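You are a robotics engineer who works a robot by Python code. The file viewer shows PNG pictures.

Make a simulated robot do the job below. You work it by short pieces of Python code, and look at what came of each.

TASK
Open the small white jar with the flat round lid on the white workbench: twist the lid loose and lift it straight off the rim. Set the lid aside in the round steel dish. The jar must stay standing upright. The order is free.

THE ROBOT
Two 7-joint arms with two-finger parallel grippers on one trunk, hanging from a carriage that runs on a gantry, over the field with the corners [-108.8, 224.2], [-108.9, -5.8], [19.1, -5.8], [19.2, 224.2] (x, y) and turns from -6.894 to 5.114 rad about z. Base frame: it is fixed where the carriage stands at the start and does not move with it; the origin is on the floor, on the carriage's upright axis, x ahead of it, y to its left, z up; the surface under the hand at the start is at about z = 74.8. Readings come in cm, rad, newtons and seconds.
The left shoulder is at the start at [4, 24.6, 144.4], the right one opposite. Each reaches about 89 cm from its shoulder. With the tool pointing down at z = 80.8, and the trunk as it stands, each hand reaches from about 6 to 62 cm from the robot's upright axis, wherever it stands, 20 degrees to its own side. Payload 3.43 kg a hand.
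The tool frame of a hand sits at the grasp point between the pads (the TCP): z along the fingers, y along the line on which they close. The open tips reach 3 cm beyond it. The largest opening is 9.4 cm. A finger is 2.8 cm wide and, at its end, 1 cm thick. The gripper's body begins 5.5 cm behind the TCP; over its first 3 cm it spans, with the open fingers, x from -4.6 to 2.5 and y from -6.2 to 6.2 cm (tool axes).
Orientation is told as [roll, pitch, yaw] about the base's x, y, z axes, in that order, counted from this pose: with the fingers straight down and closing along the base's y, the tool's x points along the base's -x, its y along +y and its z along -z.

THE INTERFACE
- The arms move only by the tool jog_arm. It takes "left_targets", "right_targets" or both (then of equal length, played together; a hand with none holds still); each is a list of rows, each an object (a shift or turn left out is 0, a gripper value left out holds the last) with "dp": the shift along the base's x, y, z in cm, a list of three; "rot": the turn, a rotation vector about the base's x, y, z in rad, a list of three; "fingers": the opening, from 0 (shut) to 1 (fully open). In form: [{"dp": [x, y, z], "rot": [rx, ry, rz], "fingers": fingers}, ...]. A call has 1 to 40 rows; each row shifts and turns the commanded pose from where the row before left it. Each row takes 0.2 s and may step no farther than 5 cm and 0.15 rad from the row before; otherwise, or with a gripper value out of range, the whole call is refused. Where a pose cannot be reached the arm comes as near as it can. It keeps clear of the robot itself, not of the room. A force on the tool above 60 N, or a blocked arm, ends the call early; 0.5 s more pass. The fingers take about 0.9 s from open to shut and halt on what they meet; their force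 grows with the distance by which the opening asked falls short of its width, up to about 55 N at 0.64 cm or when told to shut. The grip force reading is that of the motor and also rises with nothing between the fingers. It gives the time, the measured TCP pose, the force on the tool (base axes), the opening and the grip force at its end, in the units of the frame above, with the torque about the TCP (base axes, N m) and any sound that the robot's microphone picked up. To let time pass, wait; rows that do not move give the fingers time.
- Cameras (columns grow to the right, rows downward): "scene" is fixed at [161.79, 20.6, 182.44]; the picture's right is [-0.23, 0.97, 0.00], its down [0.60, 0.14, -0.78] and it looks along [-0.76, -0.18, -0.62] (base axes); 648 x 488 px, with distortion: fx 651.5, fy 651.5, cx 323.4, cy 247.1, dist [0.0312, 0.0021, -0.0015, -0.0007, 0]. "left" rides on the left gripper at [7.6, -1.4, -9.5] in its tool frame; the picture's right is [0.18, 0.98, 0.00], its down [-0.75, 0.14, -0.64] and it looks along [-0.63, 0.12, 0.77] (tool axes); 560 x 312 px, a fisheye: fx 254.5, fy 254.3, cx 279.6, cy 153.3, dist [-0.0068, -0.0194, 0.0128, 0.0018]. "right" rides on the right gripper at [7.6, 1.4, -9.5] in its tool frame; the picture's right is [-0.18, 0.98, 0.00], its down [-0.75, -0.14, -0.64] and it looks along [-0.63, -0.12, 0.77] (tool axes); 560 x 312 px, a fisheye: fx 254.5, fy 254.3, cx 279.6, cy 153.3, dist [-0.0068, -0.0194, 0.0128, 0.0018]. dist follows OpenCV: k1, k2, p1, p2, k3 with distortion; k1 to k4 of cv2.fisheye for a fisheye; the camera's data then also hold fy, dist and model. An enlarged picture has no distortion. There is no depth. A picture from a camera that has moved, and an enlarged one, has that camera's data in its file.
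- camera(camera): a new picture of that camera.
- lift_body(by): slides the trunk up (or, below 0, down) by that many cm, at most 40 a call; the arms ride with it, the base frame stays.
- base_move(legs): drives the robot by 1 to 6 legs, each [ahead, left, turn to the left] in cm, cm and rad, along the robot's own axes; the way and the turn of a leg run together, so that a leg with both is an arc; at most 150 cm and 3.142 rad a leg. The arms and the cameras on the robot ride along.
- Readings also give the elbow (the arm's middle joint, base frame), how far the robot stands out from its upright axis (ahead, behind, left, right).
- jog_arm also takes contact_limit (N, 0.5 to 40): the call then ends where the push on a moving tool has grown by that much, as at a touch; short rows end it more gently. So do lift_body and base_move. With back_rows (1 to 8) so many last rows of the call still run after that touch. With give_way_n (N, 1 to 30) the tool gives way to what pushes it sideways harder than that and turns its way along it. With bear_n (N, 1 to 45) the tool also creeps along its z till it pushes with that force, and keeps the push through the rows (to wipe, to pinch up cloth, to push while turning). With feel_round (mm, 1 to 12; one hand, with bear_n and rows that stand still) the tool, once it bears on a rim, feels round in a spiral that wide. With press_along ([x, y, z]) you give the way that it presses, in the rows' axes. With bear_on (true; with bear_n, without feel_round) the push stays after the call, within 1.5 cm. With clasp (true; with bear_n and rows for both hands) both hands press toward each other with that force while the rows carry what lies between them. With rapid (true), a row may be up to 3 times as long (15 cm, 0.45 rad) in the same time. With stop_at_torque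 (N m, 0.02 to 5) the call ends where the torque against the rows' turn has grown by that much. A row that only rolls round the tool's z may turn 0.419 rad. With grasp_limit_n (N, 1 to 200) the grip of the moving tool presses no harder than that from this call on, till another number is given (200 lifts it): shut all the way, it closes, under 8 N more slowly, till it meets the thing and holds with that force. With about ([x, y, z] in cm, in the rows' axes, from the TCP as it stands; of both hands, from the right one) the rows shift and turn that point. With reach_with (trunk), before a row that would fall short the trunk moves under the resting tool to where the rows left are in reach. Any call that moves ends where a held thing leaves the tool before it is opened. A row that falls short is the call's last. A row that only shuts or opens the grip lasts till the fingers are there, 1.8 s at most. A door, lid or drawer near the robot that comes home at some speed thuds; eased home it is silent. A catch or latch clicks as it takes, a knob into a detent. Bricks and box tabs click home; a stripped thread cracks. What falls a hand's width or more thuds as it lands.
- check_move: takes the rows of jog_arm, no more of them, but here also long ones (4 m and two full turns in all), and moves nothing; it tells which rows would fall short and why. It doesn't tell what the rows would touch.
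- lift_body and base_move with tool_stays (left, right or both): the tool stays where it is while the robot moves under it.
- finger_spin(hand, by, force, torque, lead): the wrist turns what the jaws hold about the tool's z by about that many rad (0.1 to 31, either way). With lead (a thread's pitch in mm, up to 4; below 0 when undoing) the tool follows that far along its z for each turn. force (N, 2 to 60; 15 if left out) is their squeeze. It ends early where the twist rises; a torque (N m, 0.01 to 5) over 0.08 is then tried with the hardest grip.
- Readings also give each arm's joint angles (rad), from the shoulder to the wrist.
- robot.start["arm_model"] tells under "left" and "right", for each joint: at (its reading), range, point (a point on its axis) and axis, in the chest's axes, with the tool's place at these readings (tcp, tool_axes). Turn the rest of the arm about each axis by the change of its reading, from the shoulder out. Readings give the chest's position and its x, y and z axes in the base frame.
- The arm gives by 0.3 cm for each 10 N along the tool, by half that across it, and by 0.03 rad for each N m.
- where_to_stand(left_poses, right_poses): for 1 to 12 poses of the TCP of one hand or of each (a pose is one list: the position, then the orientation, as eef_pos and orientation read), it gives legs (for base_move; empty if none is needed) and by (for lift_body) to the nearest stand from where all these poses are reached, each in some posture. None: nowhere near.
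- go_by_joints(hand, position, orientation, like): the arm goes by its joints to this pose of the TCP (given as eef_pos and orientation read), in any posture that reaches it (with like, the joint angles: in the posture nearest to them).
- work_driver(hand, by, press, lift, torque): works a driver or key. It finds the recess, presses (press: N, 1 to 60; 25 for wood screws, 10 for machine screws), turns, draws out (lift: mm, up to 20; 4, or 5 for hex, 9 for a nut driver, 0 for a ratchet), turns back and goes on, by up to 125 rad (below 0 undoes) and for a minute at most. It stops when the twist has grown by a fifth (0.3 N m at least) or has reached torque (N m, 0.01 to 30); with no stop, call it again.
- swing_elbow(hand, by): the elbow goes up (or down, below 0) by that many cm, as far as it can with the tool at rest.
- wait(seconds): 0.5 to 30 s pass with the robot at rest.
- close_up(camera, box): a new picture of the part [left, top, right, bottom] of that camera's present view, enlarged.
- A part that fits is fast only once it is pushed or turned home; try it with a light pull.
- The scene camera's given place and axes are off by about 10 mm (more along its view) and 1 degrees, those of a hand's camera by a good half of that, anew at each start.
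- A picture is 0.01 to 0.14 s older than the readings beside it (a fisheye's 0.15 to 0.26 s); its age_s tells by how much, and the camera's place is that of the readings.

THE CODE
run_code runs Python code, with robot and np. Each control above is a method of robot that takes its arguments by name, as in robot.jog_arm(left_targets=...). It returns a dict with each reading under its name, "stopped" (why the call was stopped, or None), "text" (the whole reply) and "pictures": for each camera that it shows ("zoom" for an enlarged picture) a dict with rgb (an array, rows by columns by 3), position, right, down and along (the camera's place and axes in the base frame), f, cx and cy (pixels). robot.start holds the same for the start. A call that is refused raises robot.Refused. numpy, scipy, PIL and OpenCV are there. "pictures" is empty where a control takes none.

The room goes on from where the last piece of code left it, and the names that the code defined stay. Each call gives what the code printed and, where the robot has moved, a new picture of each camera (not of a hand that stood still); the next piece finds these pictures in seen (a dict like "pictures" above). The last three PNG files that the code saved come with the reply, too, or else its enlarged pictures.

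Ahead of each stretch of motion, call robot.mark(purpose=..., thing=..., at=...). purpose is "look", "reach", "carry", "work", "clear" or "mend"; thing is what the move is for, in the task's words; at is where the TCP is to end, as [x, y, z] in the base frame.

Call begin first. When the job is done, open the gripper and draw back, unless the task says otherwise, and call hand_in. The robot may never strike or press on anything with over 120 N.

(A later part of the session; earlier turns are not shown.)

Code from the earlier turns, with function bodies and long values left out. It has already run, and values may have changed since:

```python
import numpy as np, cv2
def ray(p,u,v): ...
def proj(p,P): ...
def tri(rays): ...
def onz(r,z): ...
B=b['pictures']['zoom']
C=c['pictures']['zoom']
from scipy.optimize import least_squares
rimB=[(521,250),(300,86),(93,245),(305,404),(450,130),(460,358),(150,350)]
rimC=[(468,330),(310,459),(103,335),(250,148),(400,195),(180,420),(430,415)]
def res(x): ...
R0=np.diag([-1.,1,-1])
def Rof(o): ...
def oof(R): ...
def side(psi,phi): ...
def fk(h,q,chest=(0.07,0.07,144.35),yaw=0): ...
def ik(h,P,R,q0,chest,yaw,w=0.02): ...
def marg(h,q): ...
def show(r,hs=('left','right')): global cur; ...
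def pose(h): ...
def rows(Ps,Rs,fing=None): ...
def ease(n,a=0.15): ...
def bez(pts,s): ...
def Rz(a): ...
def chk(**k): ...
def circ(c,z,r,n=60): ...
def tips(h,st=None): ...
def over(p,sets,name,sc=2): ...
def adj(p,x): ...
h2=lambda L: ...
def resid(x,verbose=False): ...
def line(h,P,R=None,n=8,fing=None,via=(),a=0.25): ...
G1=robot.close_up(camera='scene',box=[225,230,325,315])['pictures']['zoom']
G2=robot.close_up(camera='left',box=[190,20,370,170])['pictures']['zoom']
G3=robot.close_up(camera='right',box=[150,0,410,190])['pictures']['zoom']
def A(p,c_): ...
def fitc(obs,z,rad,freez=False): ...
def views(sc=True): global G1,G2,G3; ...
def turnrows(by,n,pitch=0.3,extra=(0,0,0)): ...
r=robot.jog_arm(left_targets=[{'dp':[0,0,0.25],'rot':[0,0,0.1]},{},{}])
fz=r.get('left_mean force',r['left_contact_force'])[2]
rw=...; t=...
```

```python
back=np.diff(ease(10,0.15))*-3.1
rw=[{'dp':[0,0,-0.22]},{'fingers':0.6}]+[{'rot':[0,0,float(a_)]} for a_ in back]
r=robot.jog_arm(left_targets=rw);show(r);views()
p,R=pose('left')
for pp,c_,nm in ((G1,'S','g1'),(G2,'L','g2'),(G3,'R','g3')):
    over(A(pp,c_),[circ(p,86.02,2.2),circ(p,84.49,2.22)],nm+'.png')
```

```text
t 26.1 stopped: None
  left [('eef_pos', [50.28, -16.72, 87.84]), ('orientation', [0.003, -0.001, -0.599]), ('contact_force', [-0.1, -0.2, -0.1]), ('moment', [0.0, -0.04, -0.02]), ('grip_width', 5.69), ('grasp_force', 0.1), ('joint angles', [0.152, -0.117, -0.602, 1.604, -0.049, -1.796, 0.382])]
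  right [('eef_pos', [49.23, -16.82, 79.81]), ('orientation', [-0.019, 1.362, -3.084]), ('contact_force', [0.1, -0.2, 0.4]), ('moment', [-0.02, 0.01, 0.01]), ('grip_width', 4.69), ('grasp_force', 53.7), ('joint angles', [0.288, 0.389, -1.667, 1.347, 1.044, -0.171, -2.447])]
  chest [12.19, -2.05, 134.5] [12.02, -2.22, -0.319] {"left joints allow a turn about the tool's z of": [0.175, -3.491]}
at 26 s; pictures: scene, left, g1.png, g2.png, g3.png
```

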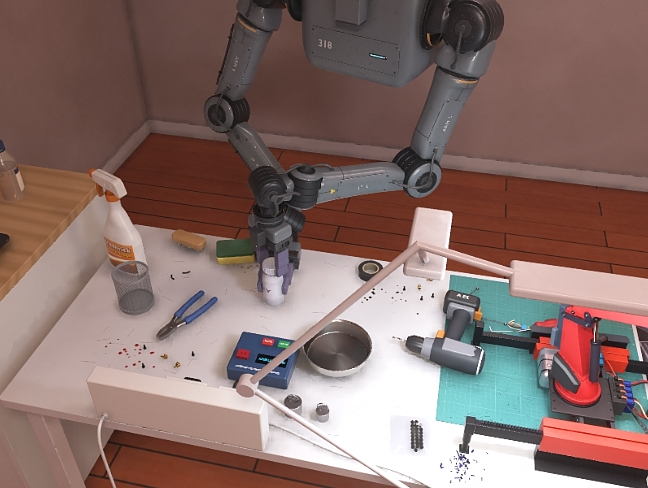

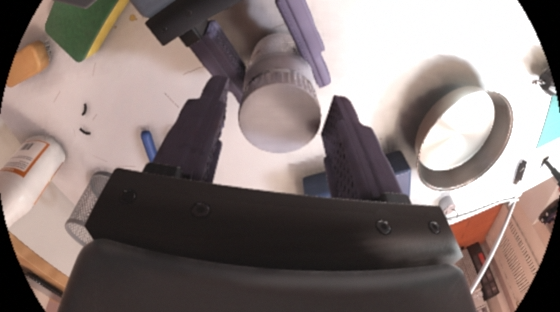

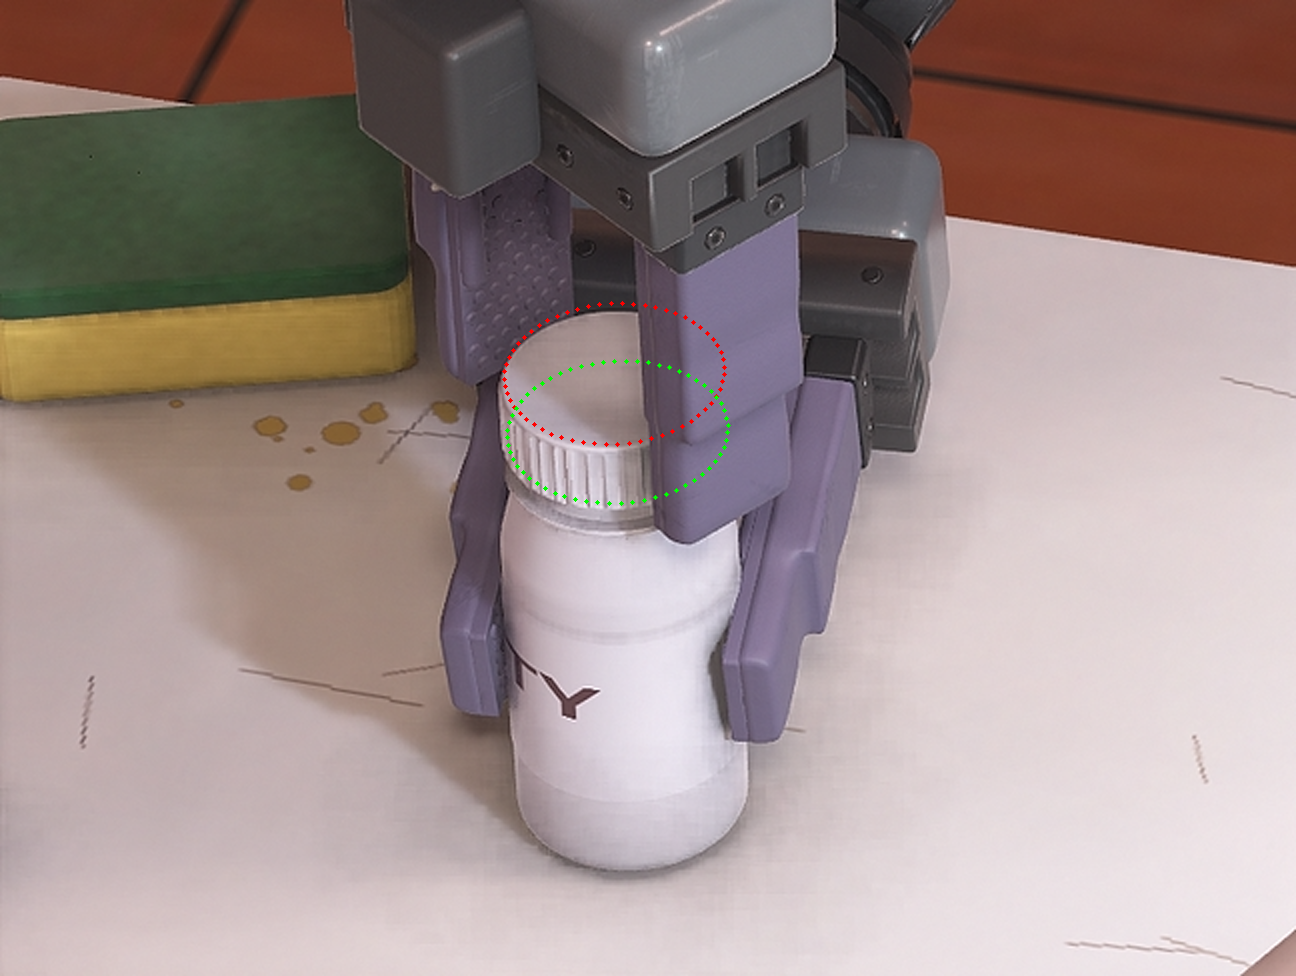

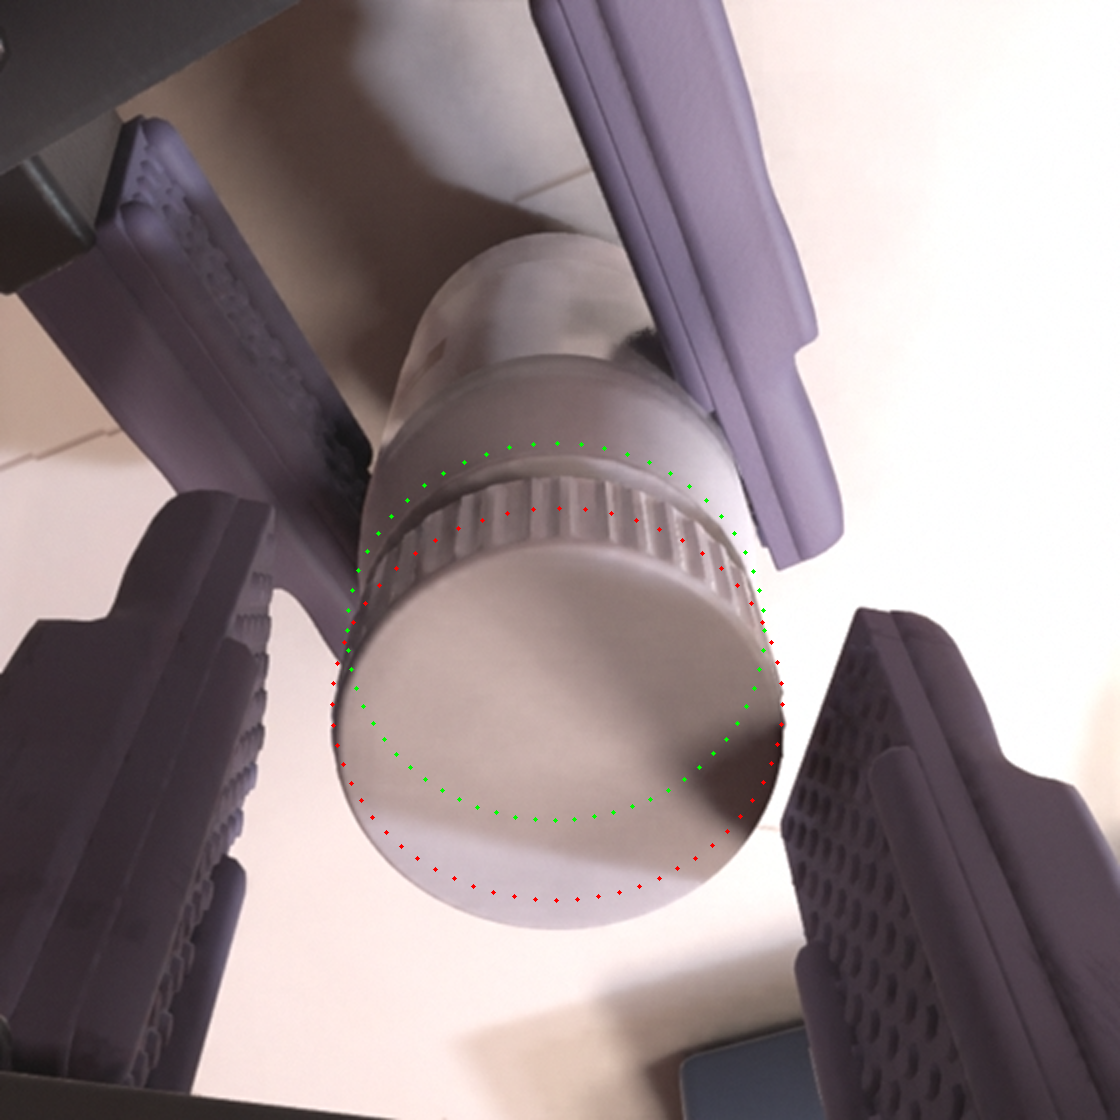

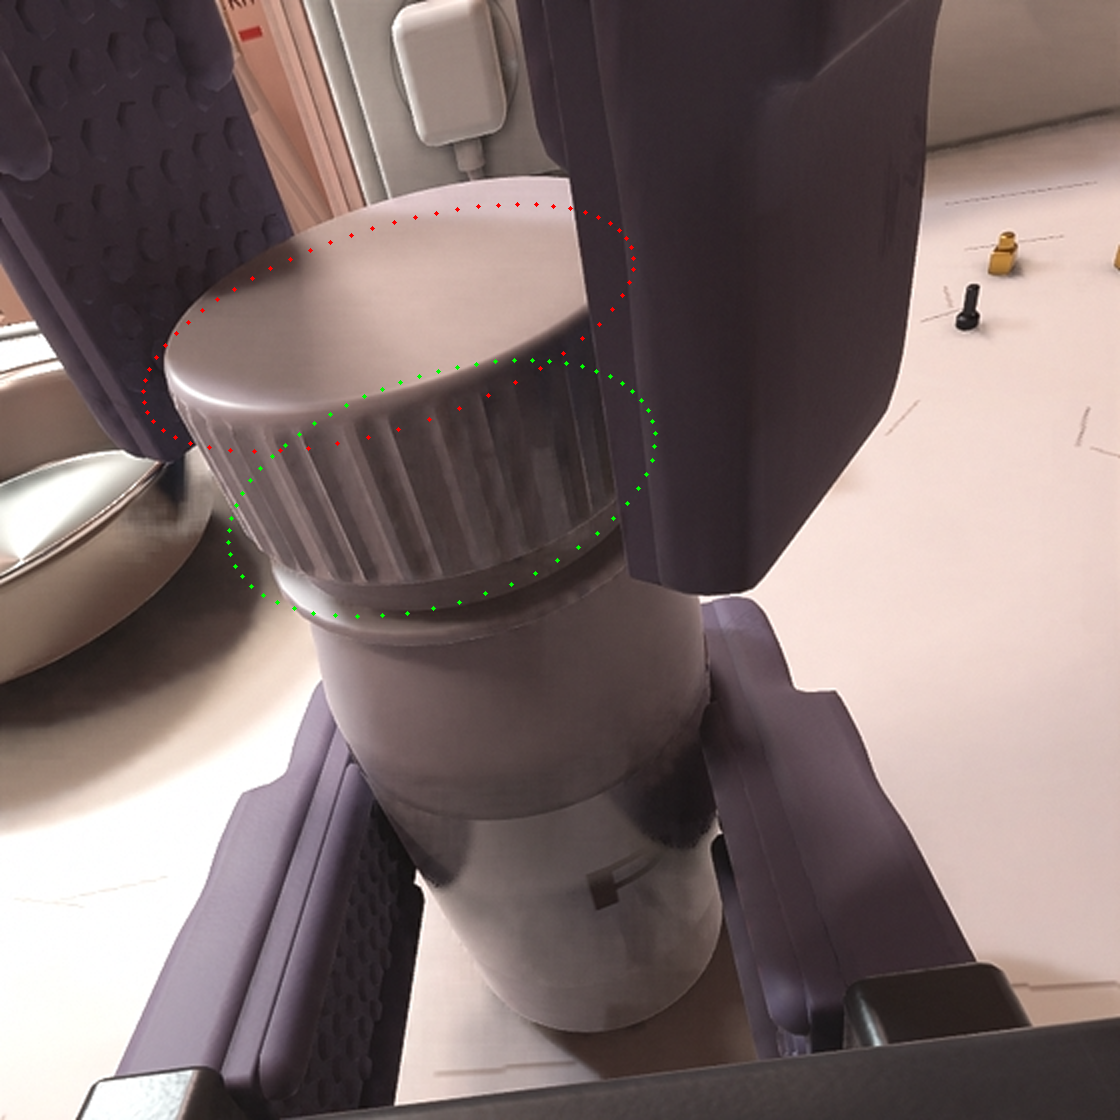

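```python
rw=turnrows(3.0,23,0.3)
for x in rw[-4:]: x['dp'][2]+=0.07
rw=[{'dp':[0.25,-0.1,-0.12]},{'fingers':0.0}]+rw+[{},{}]
t=chk(left_targets=rw)
if 'short' not in t:
    robot.mark(purpose='work',thing='lid of the small white jar',at=[50.53,-16.82,88.1])
    r=robot.jog_arm(left_targets=rw);show(r);print(r['text'][-300:]);views()
```

```text
every row is in reach
t 31.9 stopped: None
  left [('eef_pos', [50.39, -16.82, 88.1]), ('orientation', [-0.005, -0.002, 2.405]), ('contact_force', [-1.4, 2.6, 0.5]), ('moment', [0.03, 0.08, -0.01]), ('grip_width', 4.29), ('grasp_force', 54.8), ('joint angles', [0.396, -0.031, -1.033, 1.464, 1.189, -1.915, 2.56])]
  right [('eef_pos', [49.18, -16.93, 79.79]), ('orientation', [-0.035, 1.358, -3.1]), ('contact_force', [1.8, -2.9, 0.3]), ('moment', [0.14, 0.12, -0.02]), ('grip_width', 4.69), ('grasp_force', 53.9), ('joint angles', [0.29, 0.393, -1.665, 1.349, 1.04, -0.175, -2.442])]
  chest [12.19, -2.05, 134.5] [12.02, -2.22, -0.319] {'left_mean force': [-1.54, 1.93, -0.6], 'right_mean force': [1.43, -2.75, -0.1], "left joints allow a turn about the tool's z of": [3.142, -0.524]}
ft joints allow a turn about the tool's z of: [3.142, -0.524]
trunk travel left (down, up): [-49.7, 28.4]
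robot x, y, heading: [12.02, -2.22, -0.319]
stands out: [51.1, 9.4, 31.3, 42.0]
chest position: [12.19, -2.05, 134.5]
chest axes: [[0.9484, -0.3171, 0.0], [0.3171, 0.9484, 0.0], [0.0, 0.0, 1.0]]
at 32 s; pictures: scene, left, 072_zoom.png, 073_zoom.png, 074_zoom.png
```

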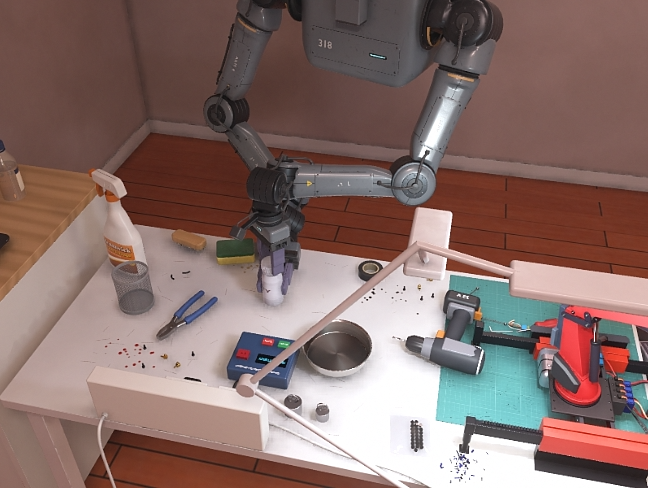

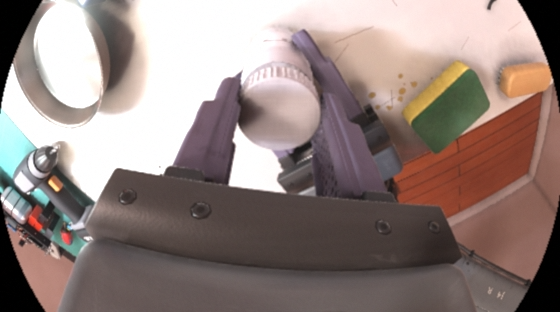

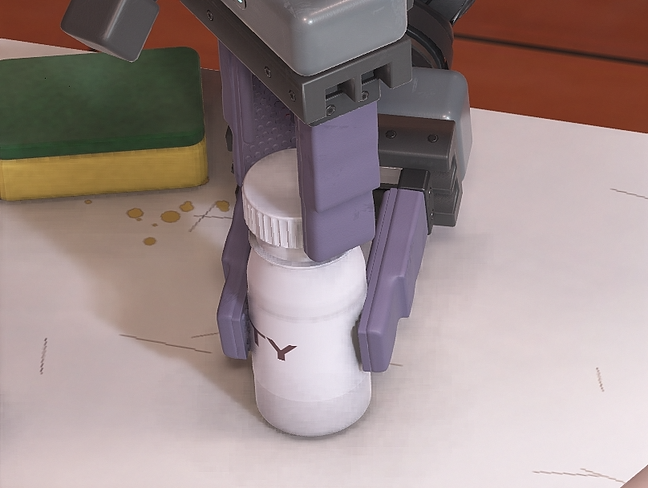

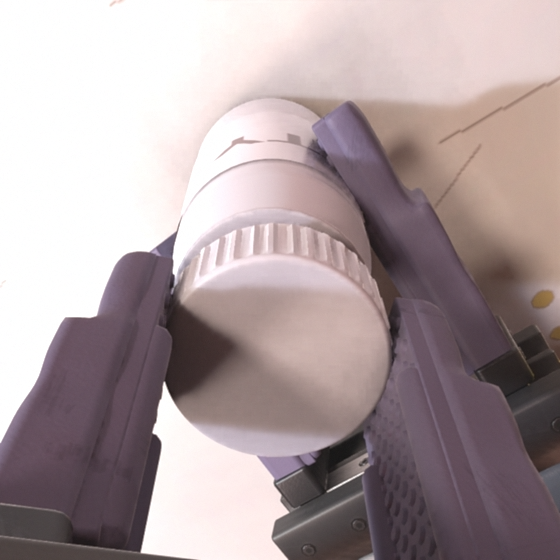

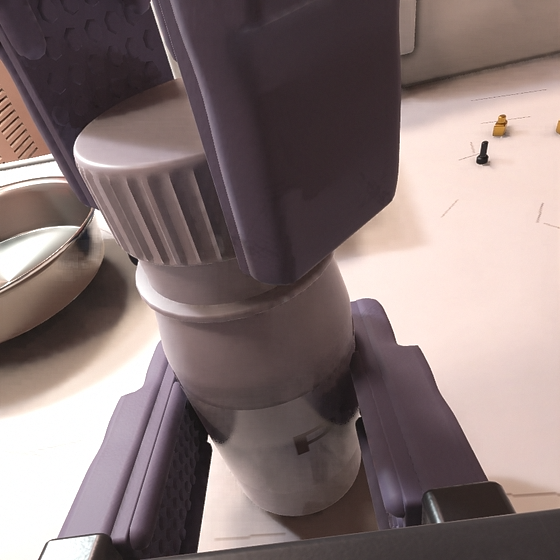

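```python
rw=[{'dp':[-0.05,0.08,0.3]}]+[{'dp':[0,0,0.5]}]*5
t=chk(left_targets=rw)
if 'short' not in t:
    robot.mark(purpose='work',thing='lid of the small white jar',at=[50.35,-16.75,90.9])
    r=robot.jog_arm(left_targets=rw,contact_limit=8);show(r);views()
print('dish floor',tri([ray(A(B,'S'),305,297),ray(A(C,'L'),292,280)]))
def res(x):
    r=[]
    for p,pts in ((A(B,'S'),rimB),(A(C,'L'),rimC)):
        for u,v in pts:
            P=onz(ray(p,u,v),x[2]); r.append(np.hypot(*(P[:2]-x[:2]))-x[3])
    return r
print('rim',least_squares(res,[65,1,79,7.5]).x)
```

```text
every row is in reach
t 33.5 stopped: None
  left [('eef_pos', [50.5, -16.93, 90.94]), ('orientation', [-0.005, 0.003, 2.401]), ('contact_force', [0.3, -0.3, 0.1]), ('moment', [0.03, 0.0, -0.04]), ('grip_width', 4.29), ('grasp_force', 55.2), ('joint angles', [0.457, 0.016, -1.093, 1.543, 1.169, -2.012, 2.635])]
  right [('eef_pos', [49.12, -16.9, 79.95]), ('orientation', [-0.019, 1.362, -3.085]), ('contact_force', [0.0, 0.1, 1.2]), ('moment', [0.03, 0.01, -0.01]), ('grip_width', 4.69), ('grasp_force', 54.3), ('joint angles', [0.288, 0.391, -1.667, 1.347, 1.044, -0.171, -2.447])]
  chest [12.2, -2.05, 134.5] [12.02, -2.22, -0.319] {"left joints allow a turn about the tool's z of": [2.967, -0.349]}
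dish floor (array([65.239,  1.806, 75.891]), [0.02, 0.02])
rim [65.174  1.875 78.833  7.502]
at 34 s; pictures: scene, left, 078_zoom.png, 079_zoom.png, 080_zoom.png
```

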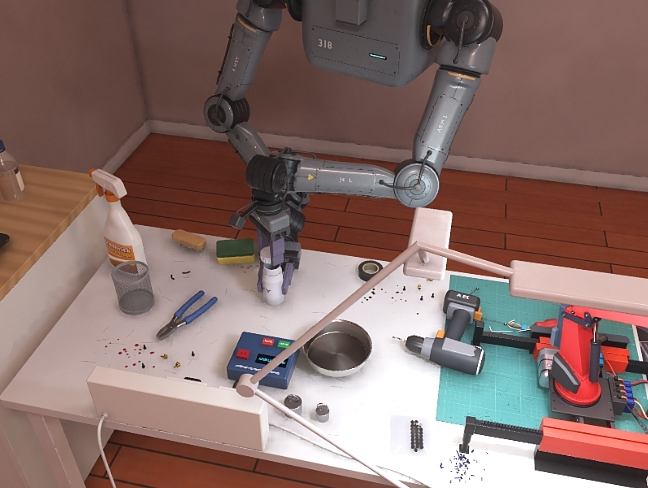

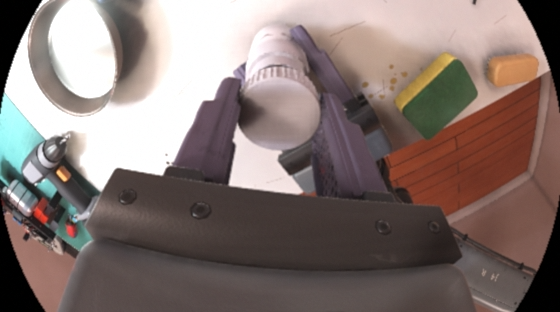

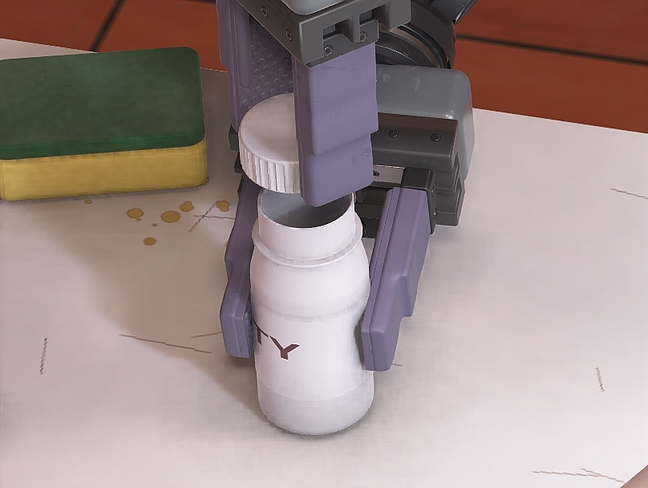

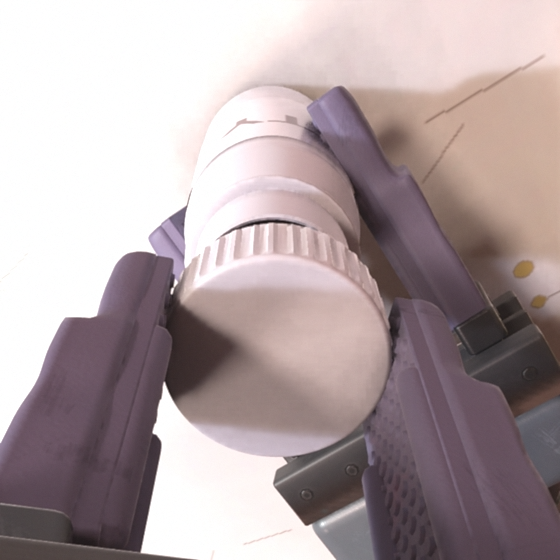

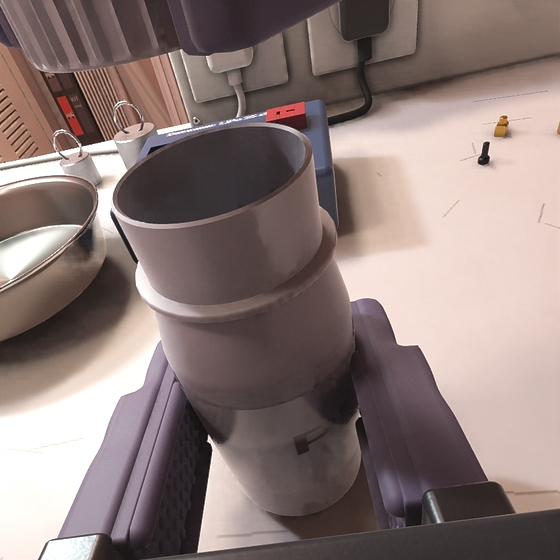

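```python
p,R=pose('left'); tgt=np.array([65.2,1.8,80.2])
rw=line('left',tgt,Rz(1.8)@R0,13,via=[p+[7,8,0],tgt+[0,0,8]])
print(max(np.linalg.norm(x['dp']) for x in rw))
dn=[{'dp':[0,0,-0.25]}]*10
t=chk(left_targets=rw+dn)
if 'short' not in t:
    robot.mark(purpose='carry',thing='lid to the round steel dish',at=[65.2,1.8,78.8])
    r=robot.jog_arm(left_targets=rw);show(r)
    if not r['stopped']:
        r=robot.jog_arm(left_targets=dn,contact_limit=3);show(r)
    H1=robot.close_up(camera='scene',box=[290,305,390,385])['pictures']['zoom']
    H2=robot.close_up(camera='left',box=[170,10,390,190])['pictures']['zoom']
    H3=robot.close_up(camera='right',box=[70,20,200,130])['pictures']['zoom']
```

```text
3.2009486306491692
    every row is in reach
t 36.5 stopped: None
  left [('eef_pos', [65.32, 1.89, 80.29]), ('orientation', [0.002, -0.004, 1.802]), ('contact_force', [0.3, -0.5, 0.3]), ('moment', [-0.01, -0.02, -0.02]), ('grip_width', 4.29), ('grasp_force', 54.9), ('joint angles', [0.232, -0.044, -0.209, 1.339, 0.754, -1.58, 1.583])]
  right [('eef_pos', [49.12, -16.9, 79.95]), ('orientation', [-0.02, 1.362, -3.085]), ('contact_force', [-0.1, -0.5, -0.5]), ('moment', [0.01, 0.03, 0.0]), ('grip_width', 4.69), ('grasp_force', 54.3), ('joint angles', [0.288, 0.391, -1.667, 1.347, 1.044, -0.171, -2.445])]
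  chest [12.19, -2.05, 134.51] [12.02, -2.22, -0.319] {"left joints allow a turn about the tool's z of": [6.283, -1.571]}
t 38.1 stopped: stopped in row 6 (left hand): the force on the tool changed by as much as was asked; the commanded pose now lies on the row's line, as far along as the tool got
  left [('eef_pos', [65.23, 1.88, 79.28]), ('orientation', [0.002, -0.004, 1.802]), ('contact_force', [-1.5, 0.1, 0.9]), ('moment', [-0.01, -0.01, 0.0]), ('grip_width', 4.29), ('grasp_force', 54.8), ('joint angles', [0.232, -0.063, -0.187, 1.309, 0.744, -1.543, 1.576])]
  right [('eef_pos', [49.13, -16.9, 79.95]), ('orientation', [-0.02, 1.362, -3.085]), ('contact_force', [0.1, -0.5, -0.1]), ('moment', [0.01, 0.05, 0.01]), ('grip_width', 4.69), ('grasp_force', 54.7), ('joint angles', [0.288, 0.391, -1.667, 1.347, 1.044, -0.171, -2.445])]
  chest [12.19, -2.05, 134.5] [12.02, -2.22, -0.319] {"left joints allow a turn about the tool's z of": [6.283, -1.222], 'stopped in row 6 (left hand)': "the force on the tool changed by as much as was asked; the commanded pose now lies on the row's line, as far along as the tool got"}
at 38 s; pictures: scene, left, 085_zoom.png, 086_zoom.png, 087_zoom.png
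```

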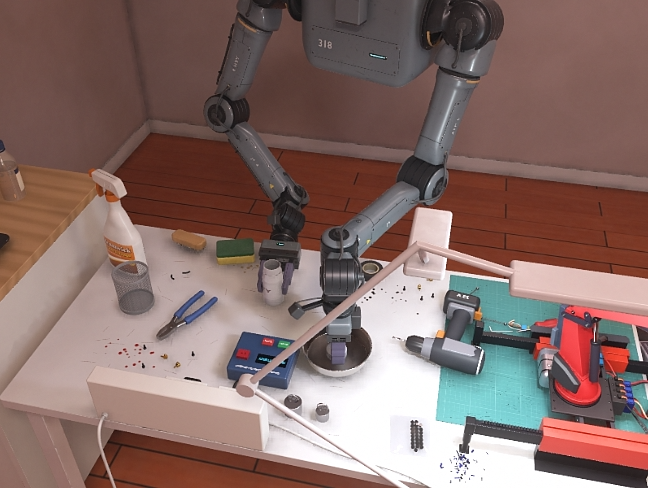

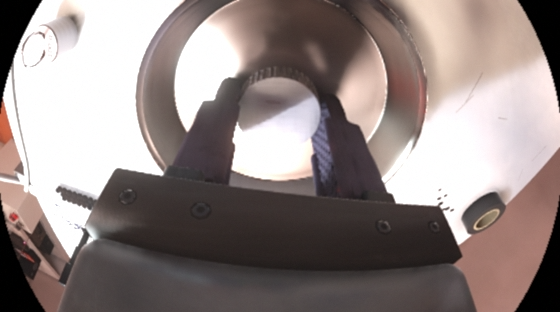

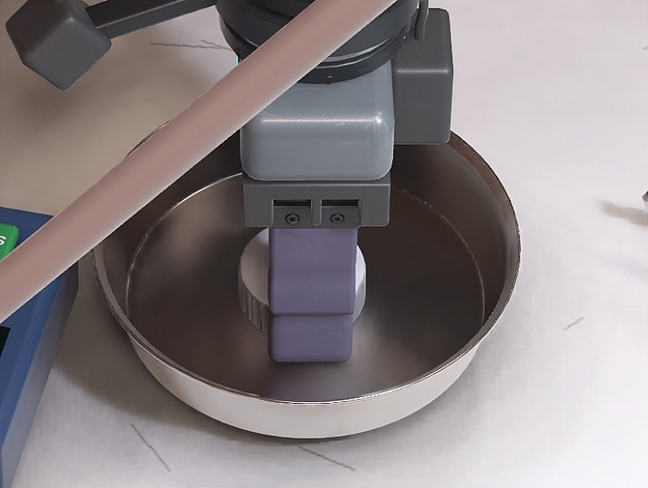

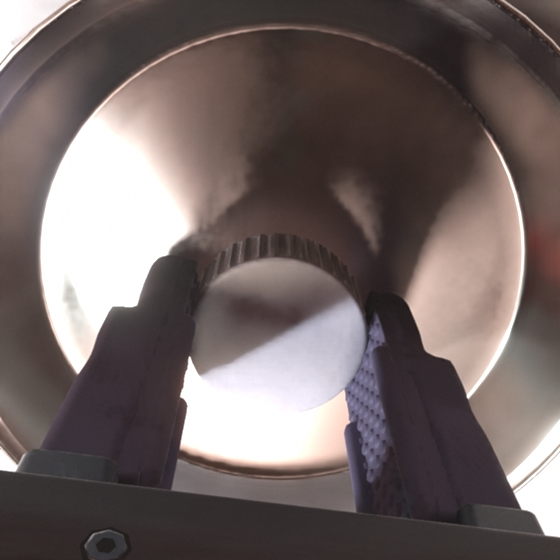

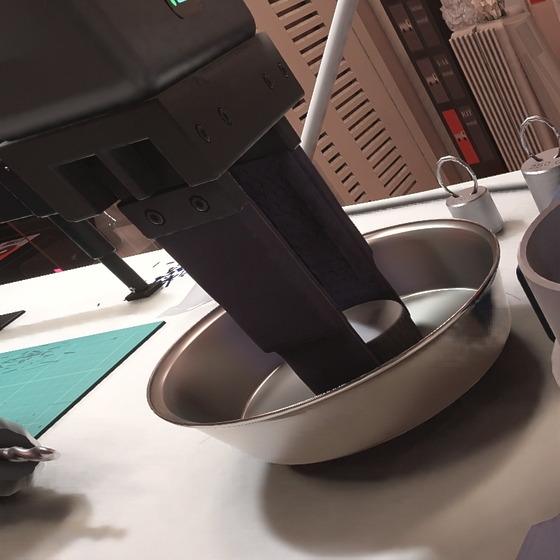

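```python
obs=[(A(H2,'L'),[(40,260),(70,140),(150,62),(280,26),(400,52),(490,130),(525,255),(500,360),(70,375),(280,473)]),
(A(B,'S'),[(128,290),(180,203),(305,166),(420,203),(484,295)]),
(A(C,'L'),[(137,255),(180,345),(260,390),(400,365),(442,285)])]
def res(x):
    return [np.hypot(*(onz(ray(p,u,v),x[2])[:2]-x[:2]))-x[3] for p,pts in obs for u,v in pts]
s_=least_squares(res,[65,1,76,6]);print(s_.x,s_.fun)
print('lid top',fitc([(A(H2,'L'),[(278,258),(230,270),(335,275),(366,335),(345,389),(188,355)])],77.6,2.2,True))
r=robot.wait(seconds=0.5);show(r)
```

```text
[65.049  1.702 75.859  6.422] [-0.098 -0.05  -0.043 -0.012  0.074  0.165  0.213  0.414  0.165 -0.115 -0.194 -0.214 -0.166 -0.232  0.031 -0.141  0.03   0.18   0.032 -0.041]
lid top (array([68.205, -6.946, 89.095]), np.float64(0.11494701422799893))
t 38.7 stopped: None
  left [('eef_pos', [65.24, 1.89, 79.28]), ('orientation', [0.002, -0.004, 1.802]), ('contact_force', [-0.6, -0.1, -0.5]), ('moment', [0.0, 0.0, 0.0]), ('grip_width', 4.29), ('grasp_force', 55.1), ('joint angles', [0.232, -0.063, -0.187, 1.309, 0.744, -1.543, 1.576])]
  right [('eef_pos', [49.13, -16.9, 79.95]), ('orientation', [-0.02, 1.362, -3.085]), ('contact_force', [0.2, -0.7, -0.2]), ('moment', [0.03, 0.01, 0.01]), ('grip_width', 4.69), ('grasp_force', 53.9), ('joint angles', [0.288, 0.391, -1.667, 1.347, 1.044, -0.171, -2.445])]
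  chest [12.19, -2.05, 134.51] [12.02, -2.22, -0.319] {'left_mean force': [-0.4, -0.58, 0.21], 'right_mean force': [0.05, -0.3, -0.05]}
at 39 s; pictures: scene
```

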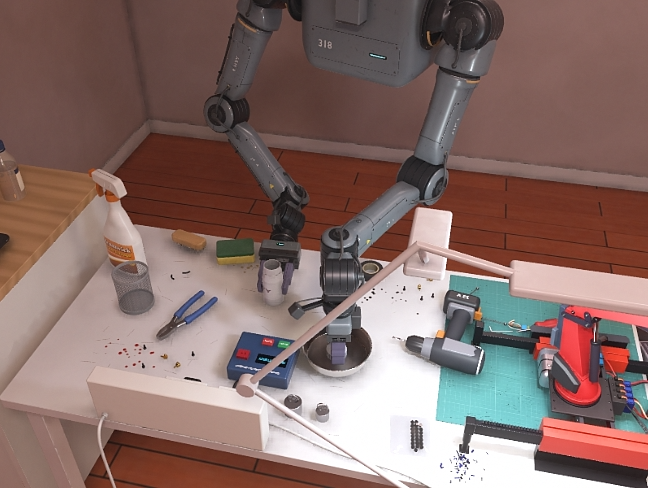

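```python
pL,RL=pose('left');pR,RR=pose('right')
eL=pL+[-5,1,13]; eR=pR+[-13,-1,7]
rwL=[{'dp':[0,0,-0.1]},{'fingers':0.68}]+line('left',eL,None,9,via=[pL+[0,0,10]])
rwR=[{},{'fingers':0.85}]+line('right',eR,None,9,via=[pR-9*RR[:,2]])
for x in rwL[-4:]+rwR[-4:]: x['fingers']=1.0
t=chk(left_targets=rwL,right_targets=rwR)
if 'short' not in t:
    robot.mark(purpose='clear',thing='lid and small white jar',at=eL.tolist())
    r=robot.jog_arm(left_targets=rwL,right_targets=rwR);show(r)
    robot.close_up(camera='scene',box=[215,235,395,395])
    robot.close_up(camera='scene',box=[233,245,313,315])
    robot.close_up(camera='scene',box=[290,305,390,385])
```

```text
every row is in reach
t 41.9 stopped: None
  left [('eef_pos', [60.27, 2.88, 92.09]), ('orientation', [0.004, -0.001, 1.8]), ('contact_force', [-0.9, 0.7, -0.7]), ('moment', [0.01, 0.0, -0.02]), ('grip_width', 9.36), ('grasp_force', 0.0), ('joint angles', [0.201, 0.26, -0.503, 1.819, 0.84, -2.016, 1.803])]
  right [('eef_pos', [36.16, -17.93, 86.83]), ('orientation', [-0.016, 1.358, -3.079]), ('contact_force', [-0.2, -0.2, 1.2]), ('moment', [0.0, 0.0, -0.02]), ('grip_width', 9.41), ('grasp_force', 0.1), ('joint angles', [0.136, 0.648, -1.77, 1.822, 1.26, -0.115, -2.737])]
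  chest [12.19, -2.04, 134.53] [12.02, -2.22, -0.319] {"left joints allow a turn about the tool's z of": [1.745, -1.047], "right joints allow a turn about the tool's z of": [6.283, -0.349]}
at 42 s; pictures: scene, right, left, 093_zoom.png, 094_zoom.png, 095_zoom.png
```

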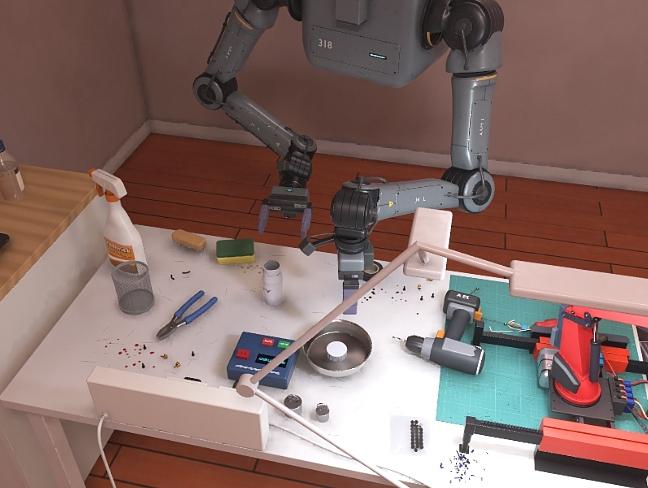

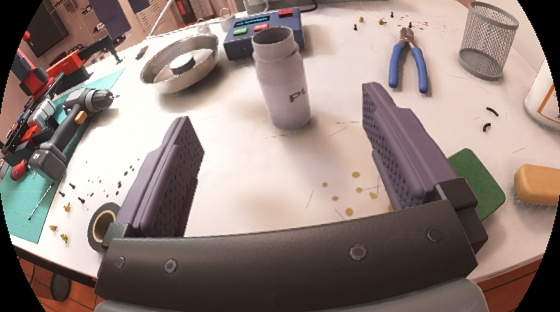

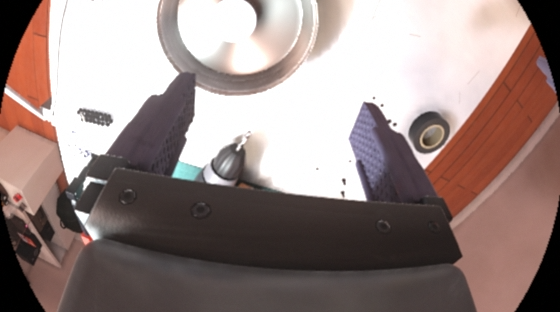

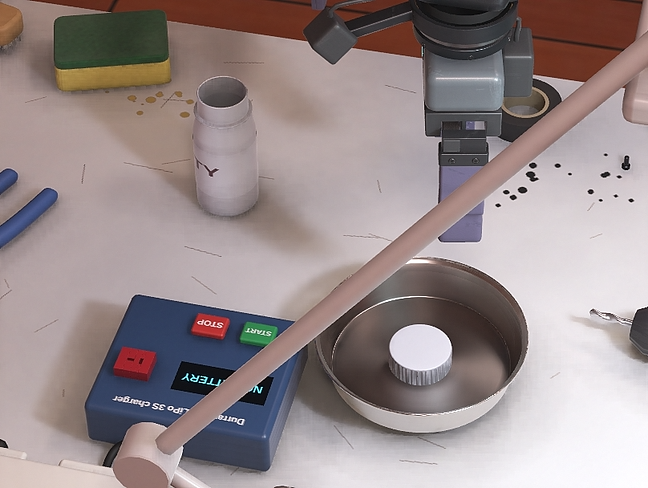

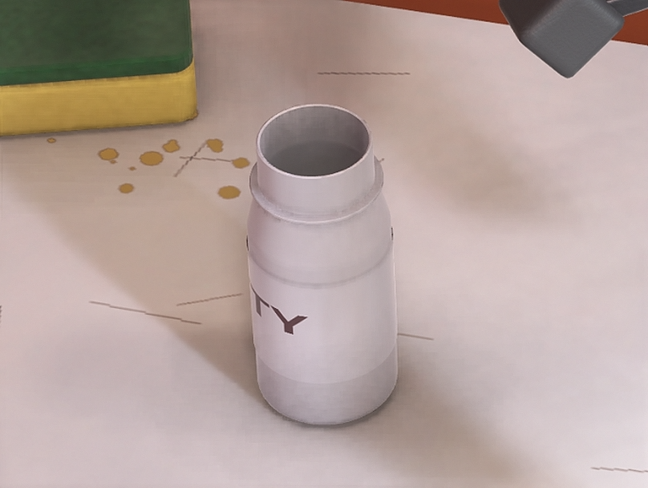

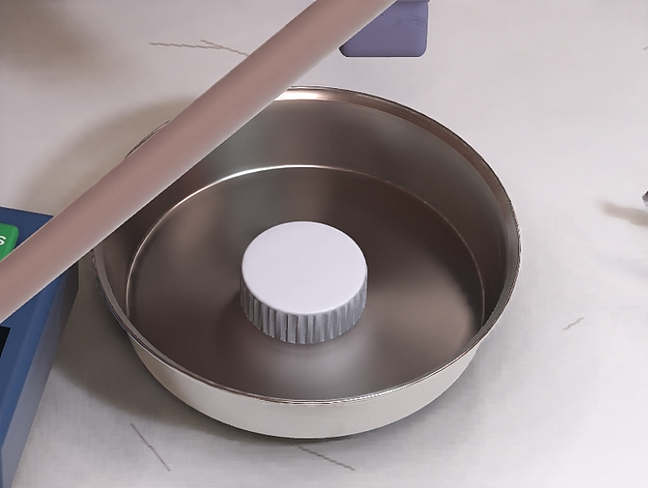

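Request:
hand_in()

```text
Handed in.
```

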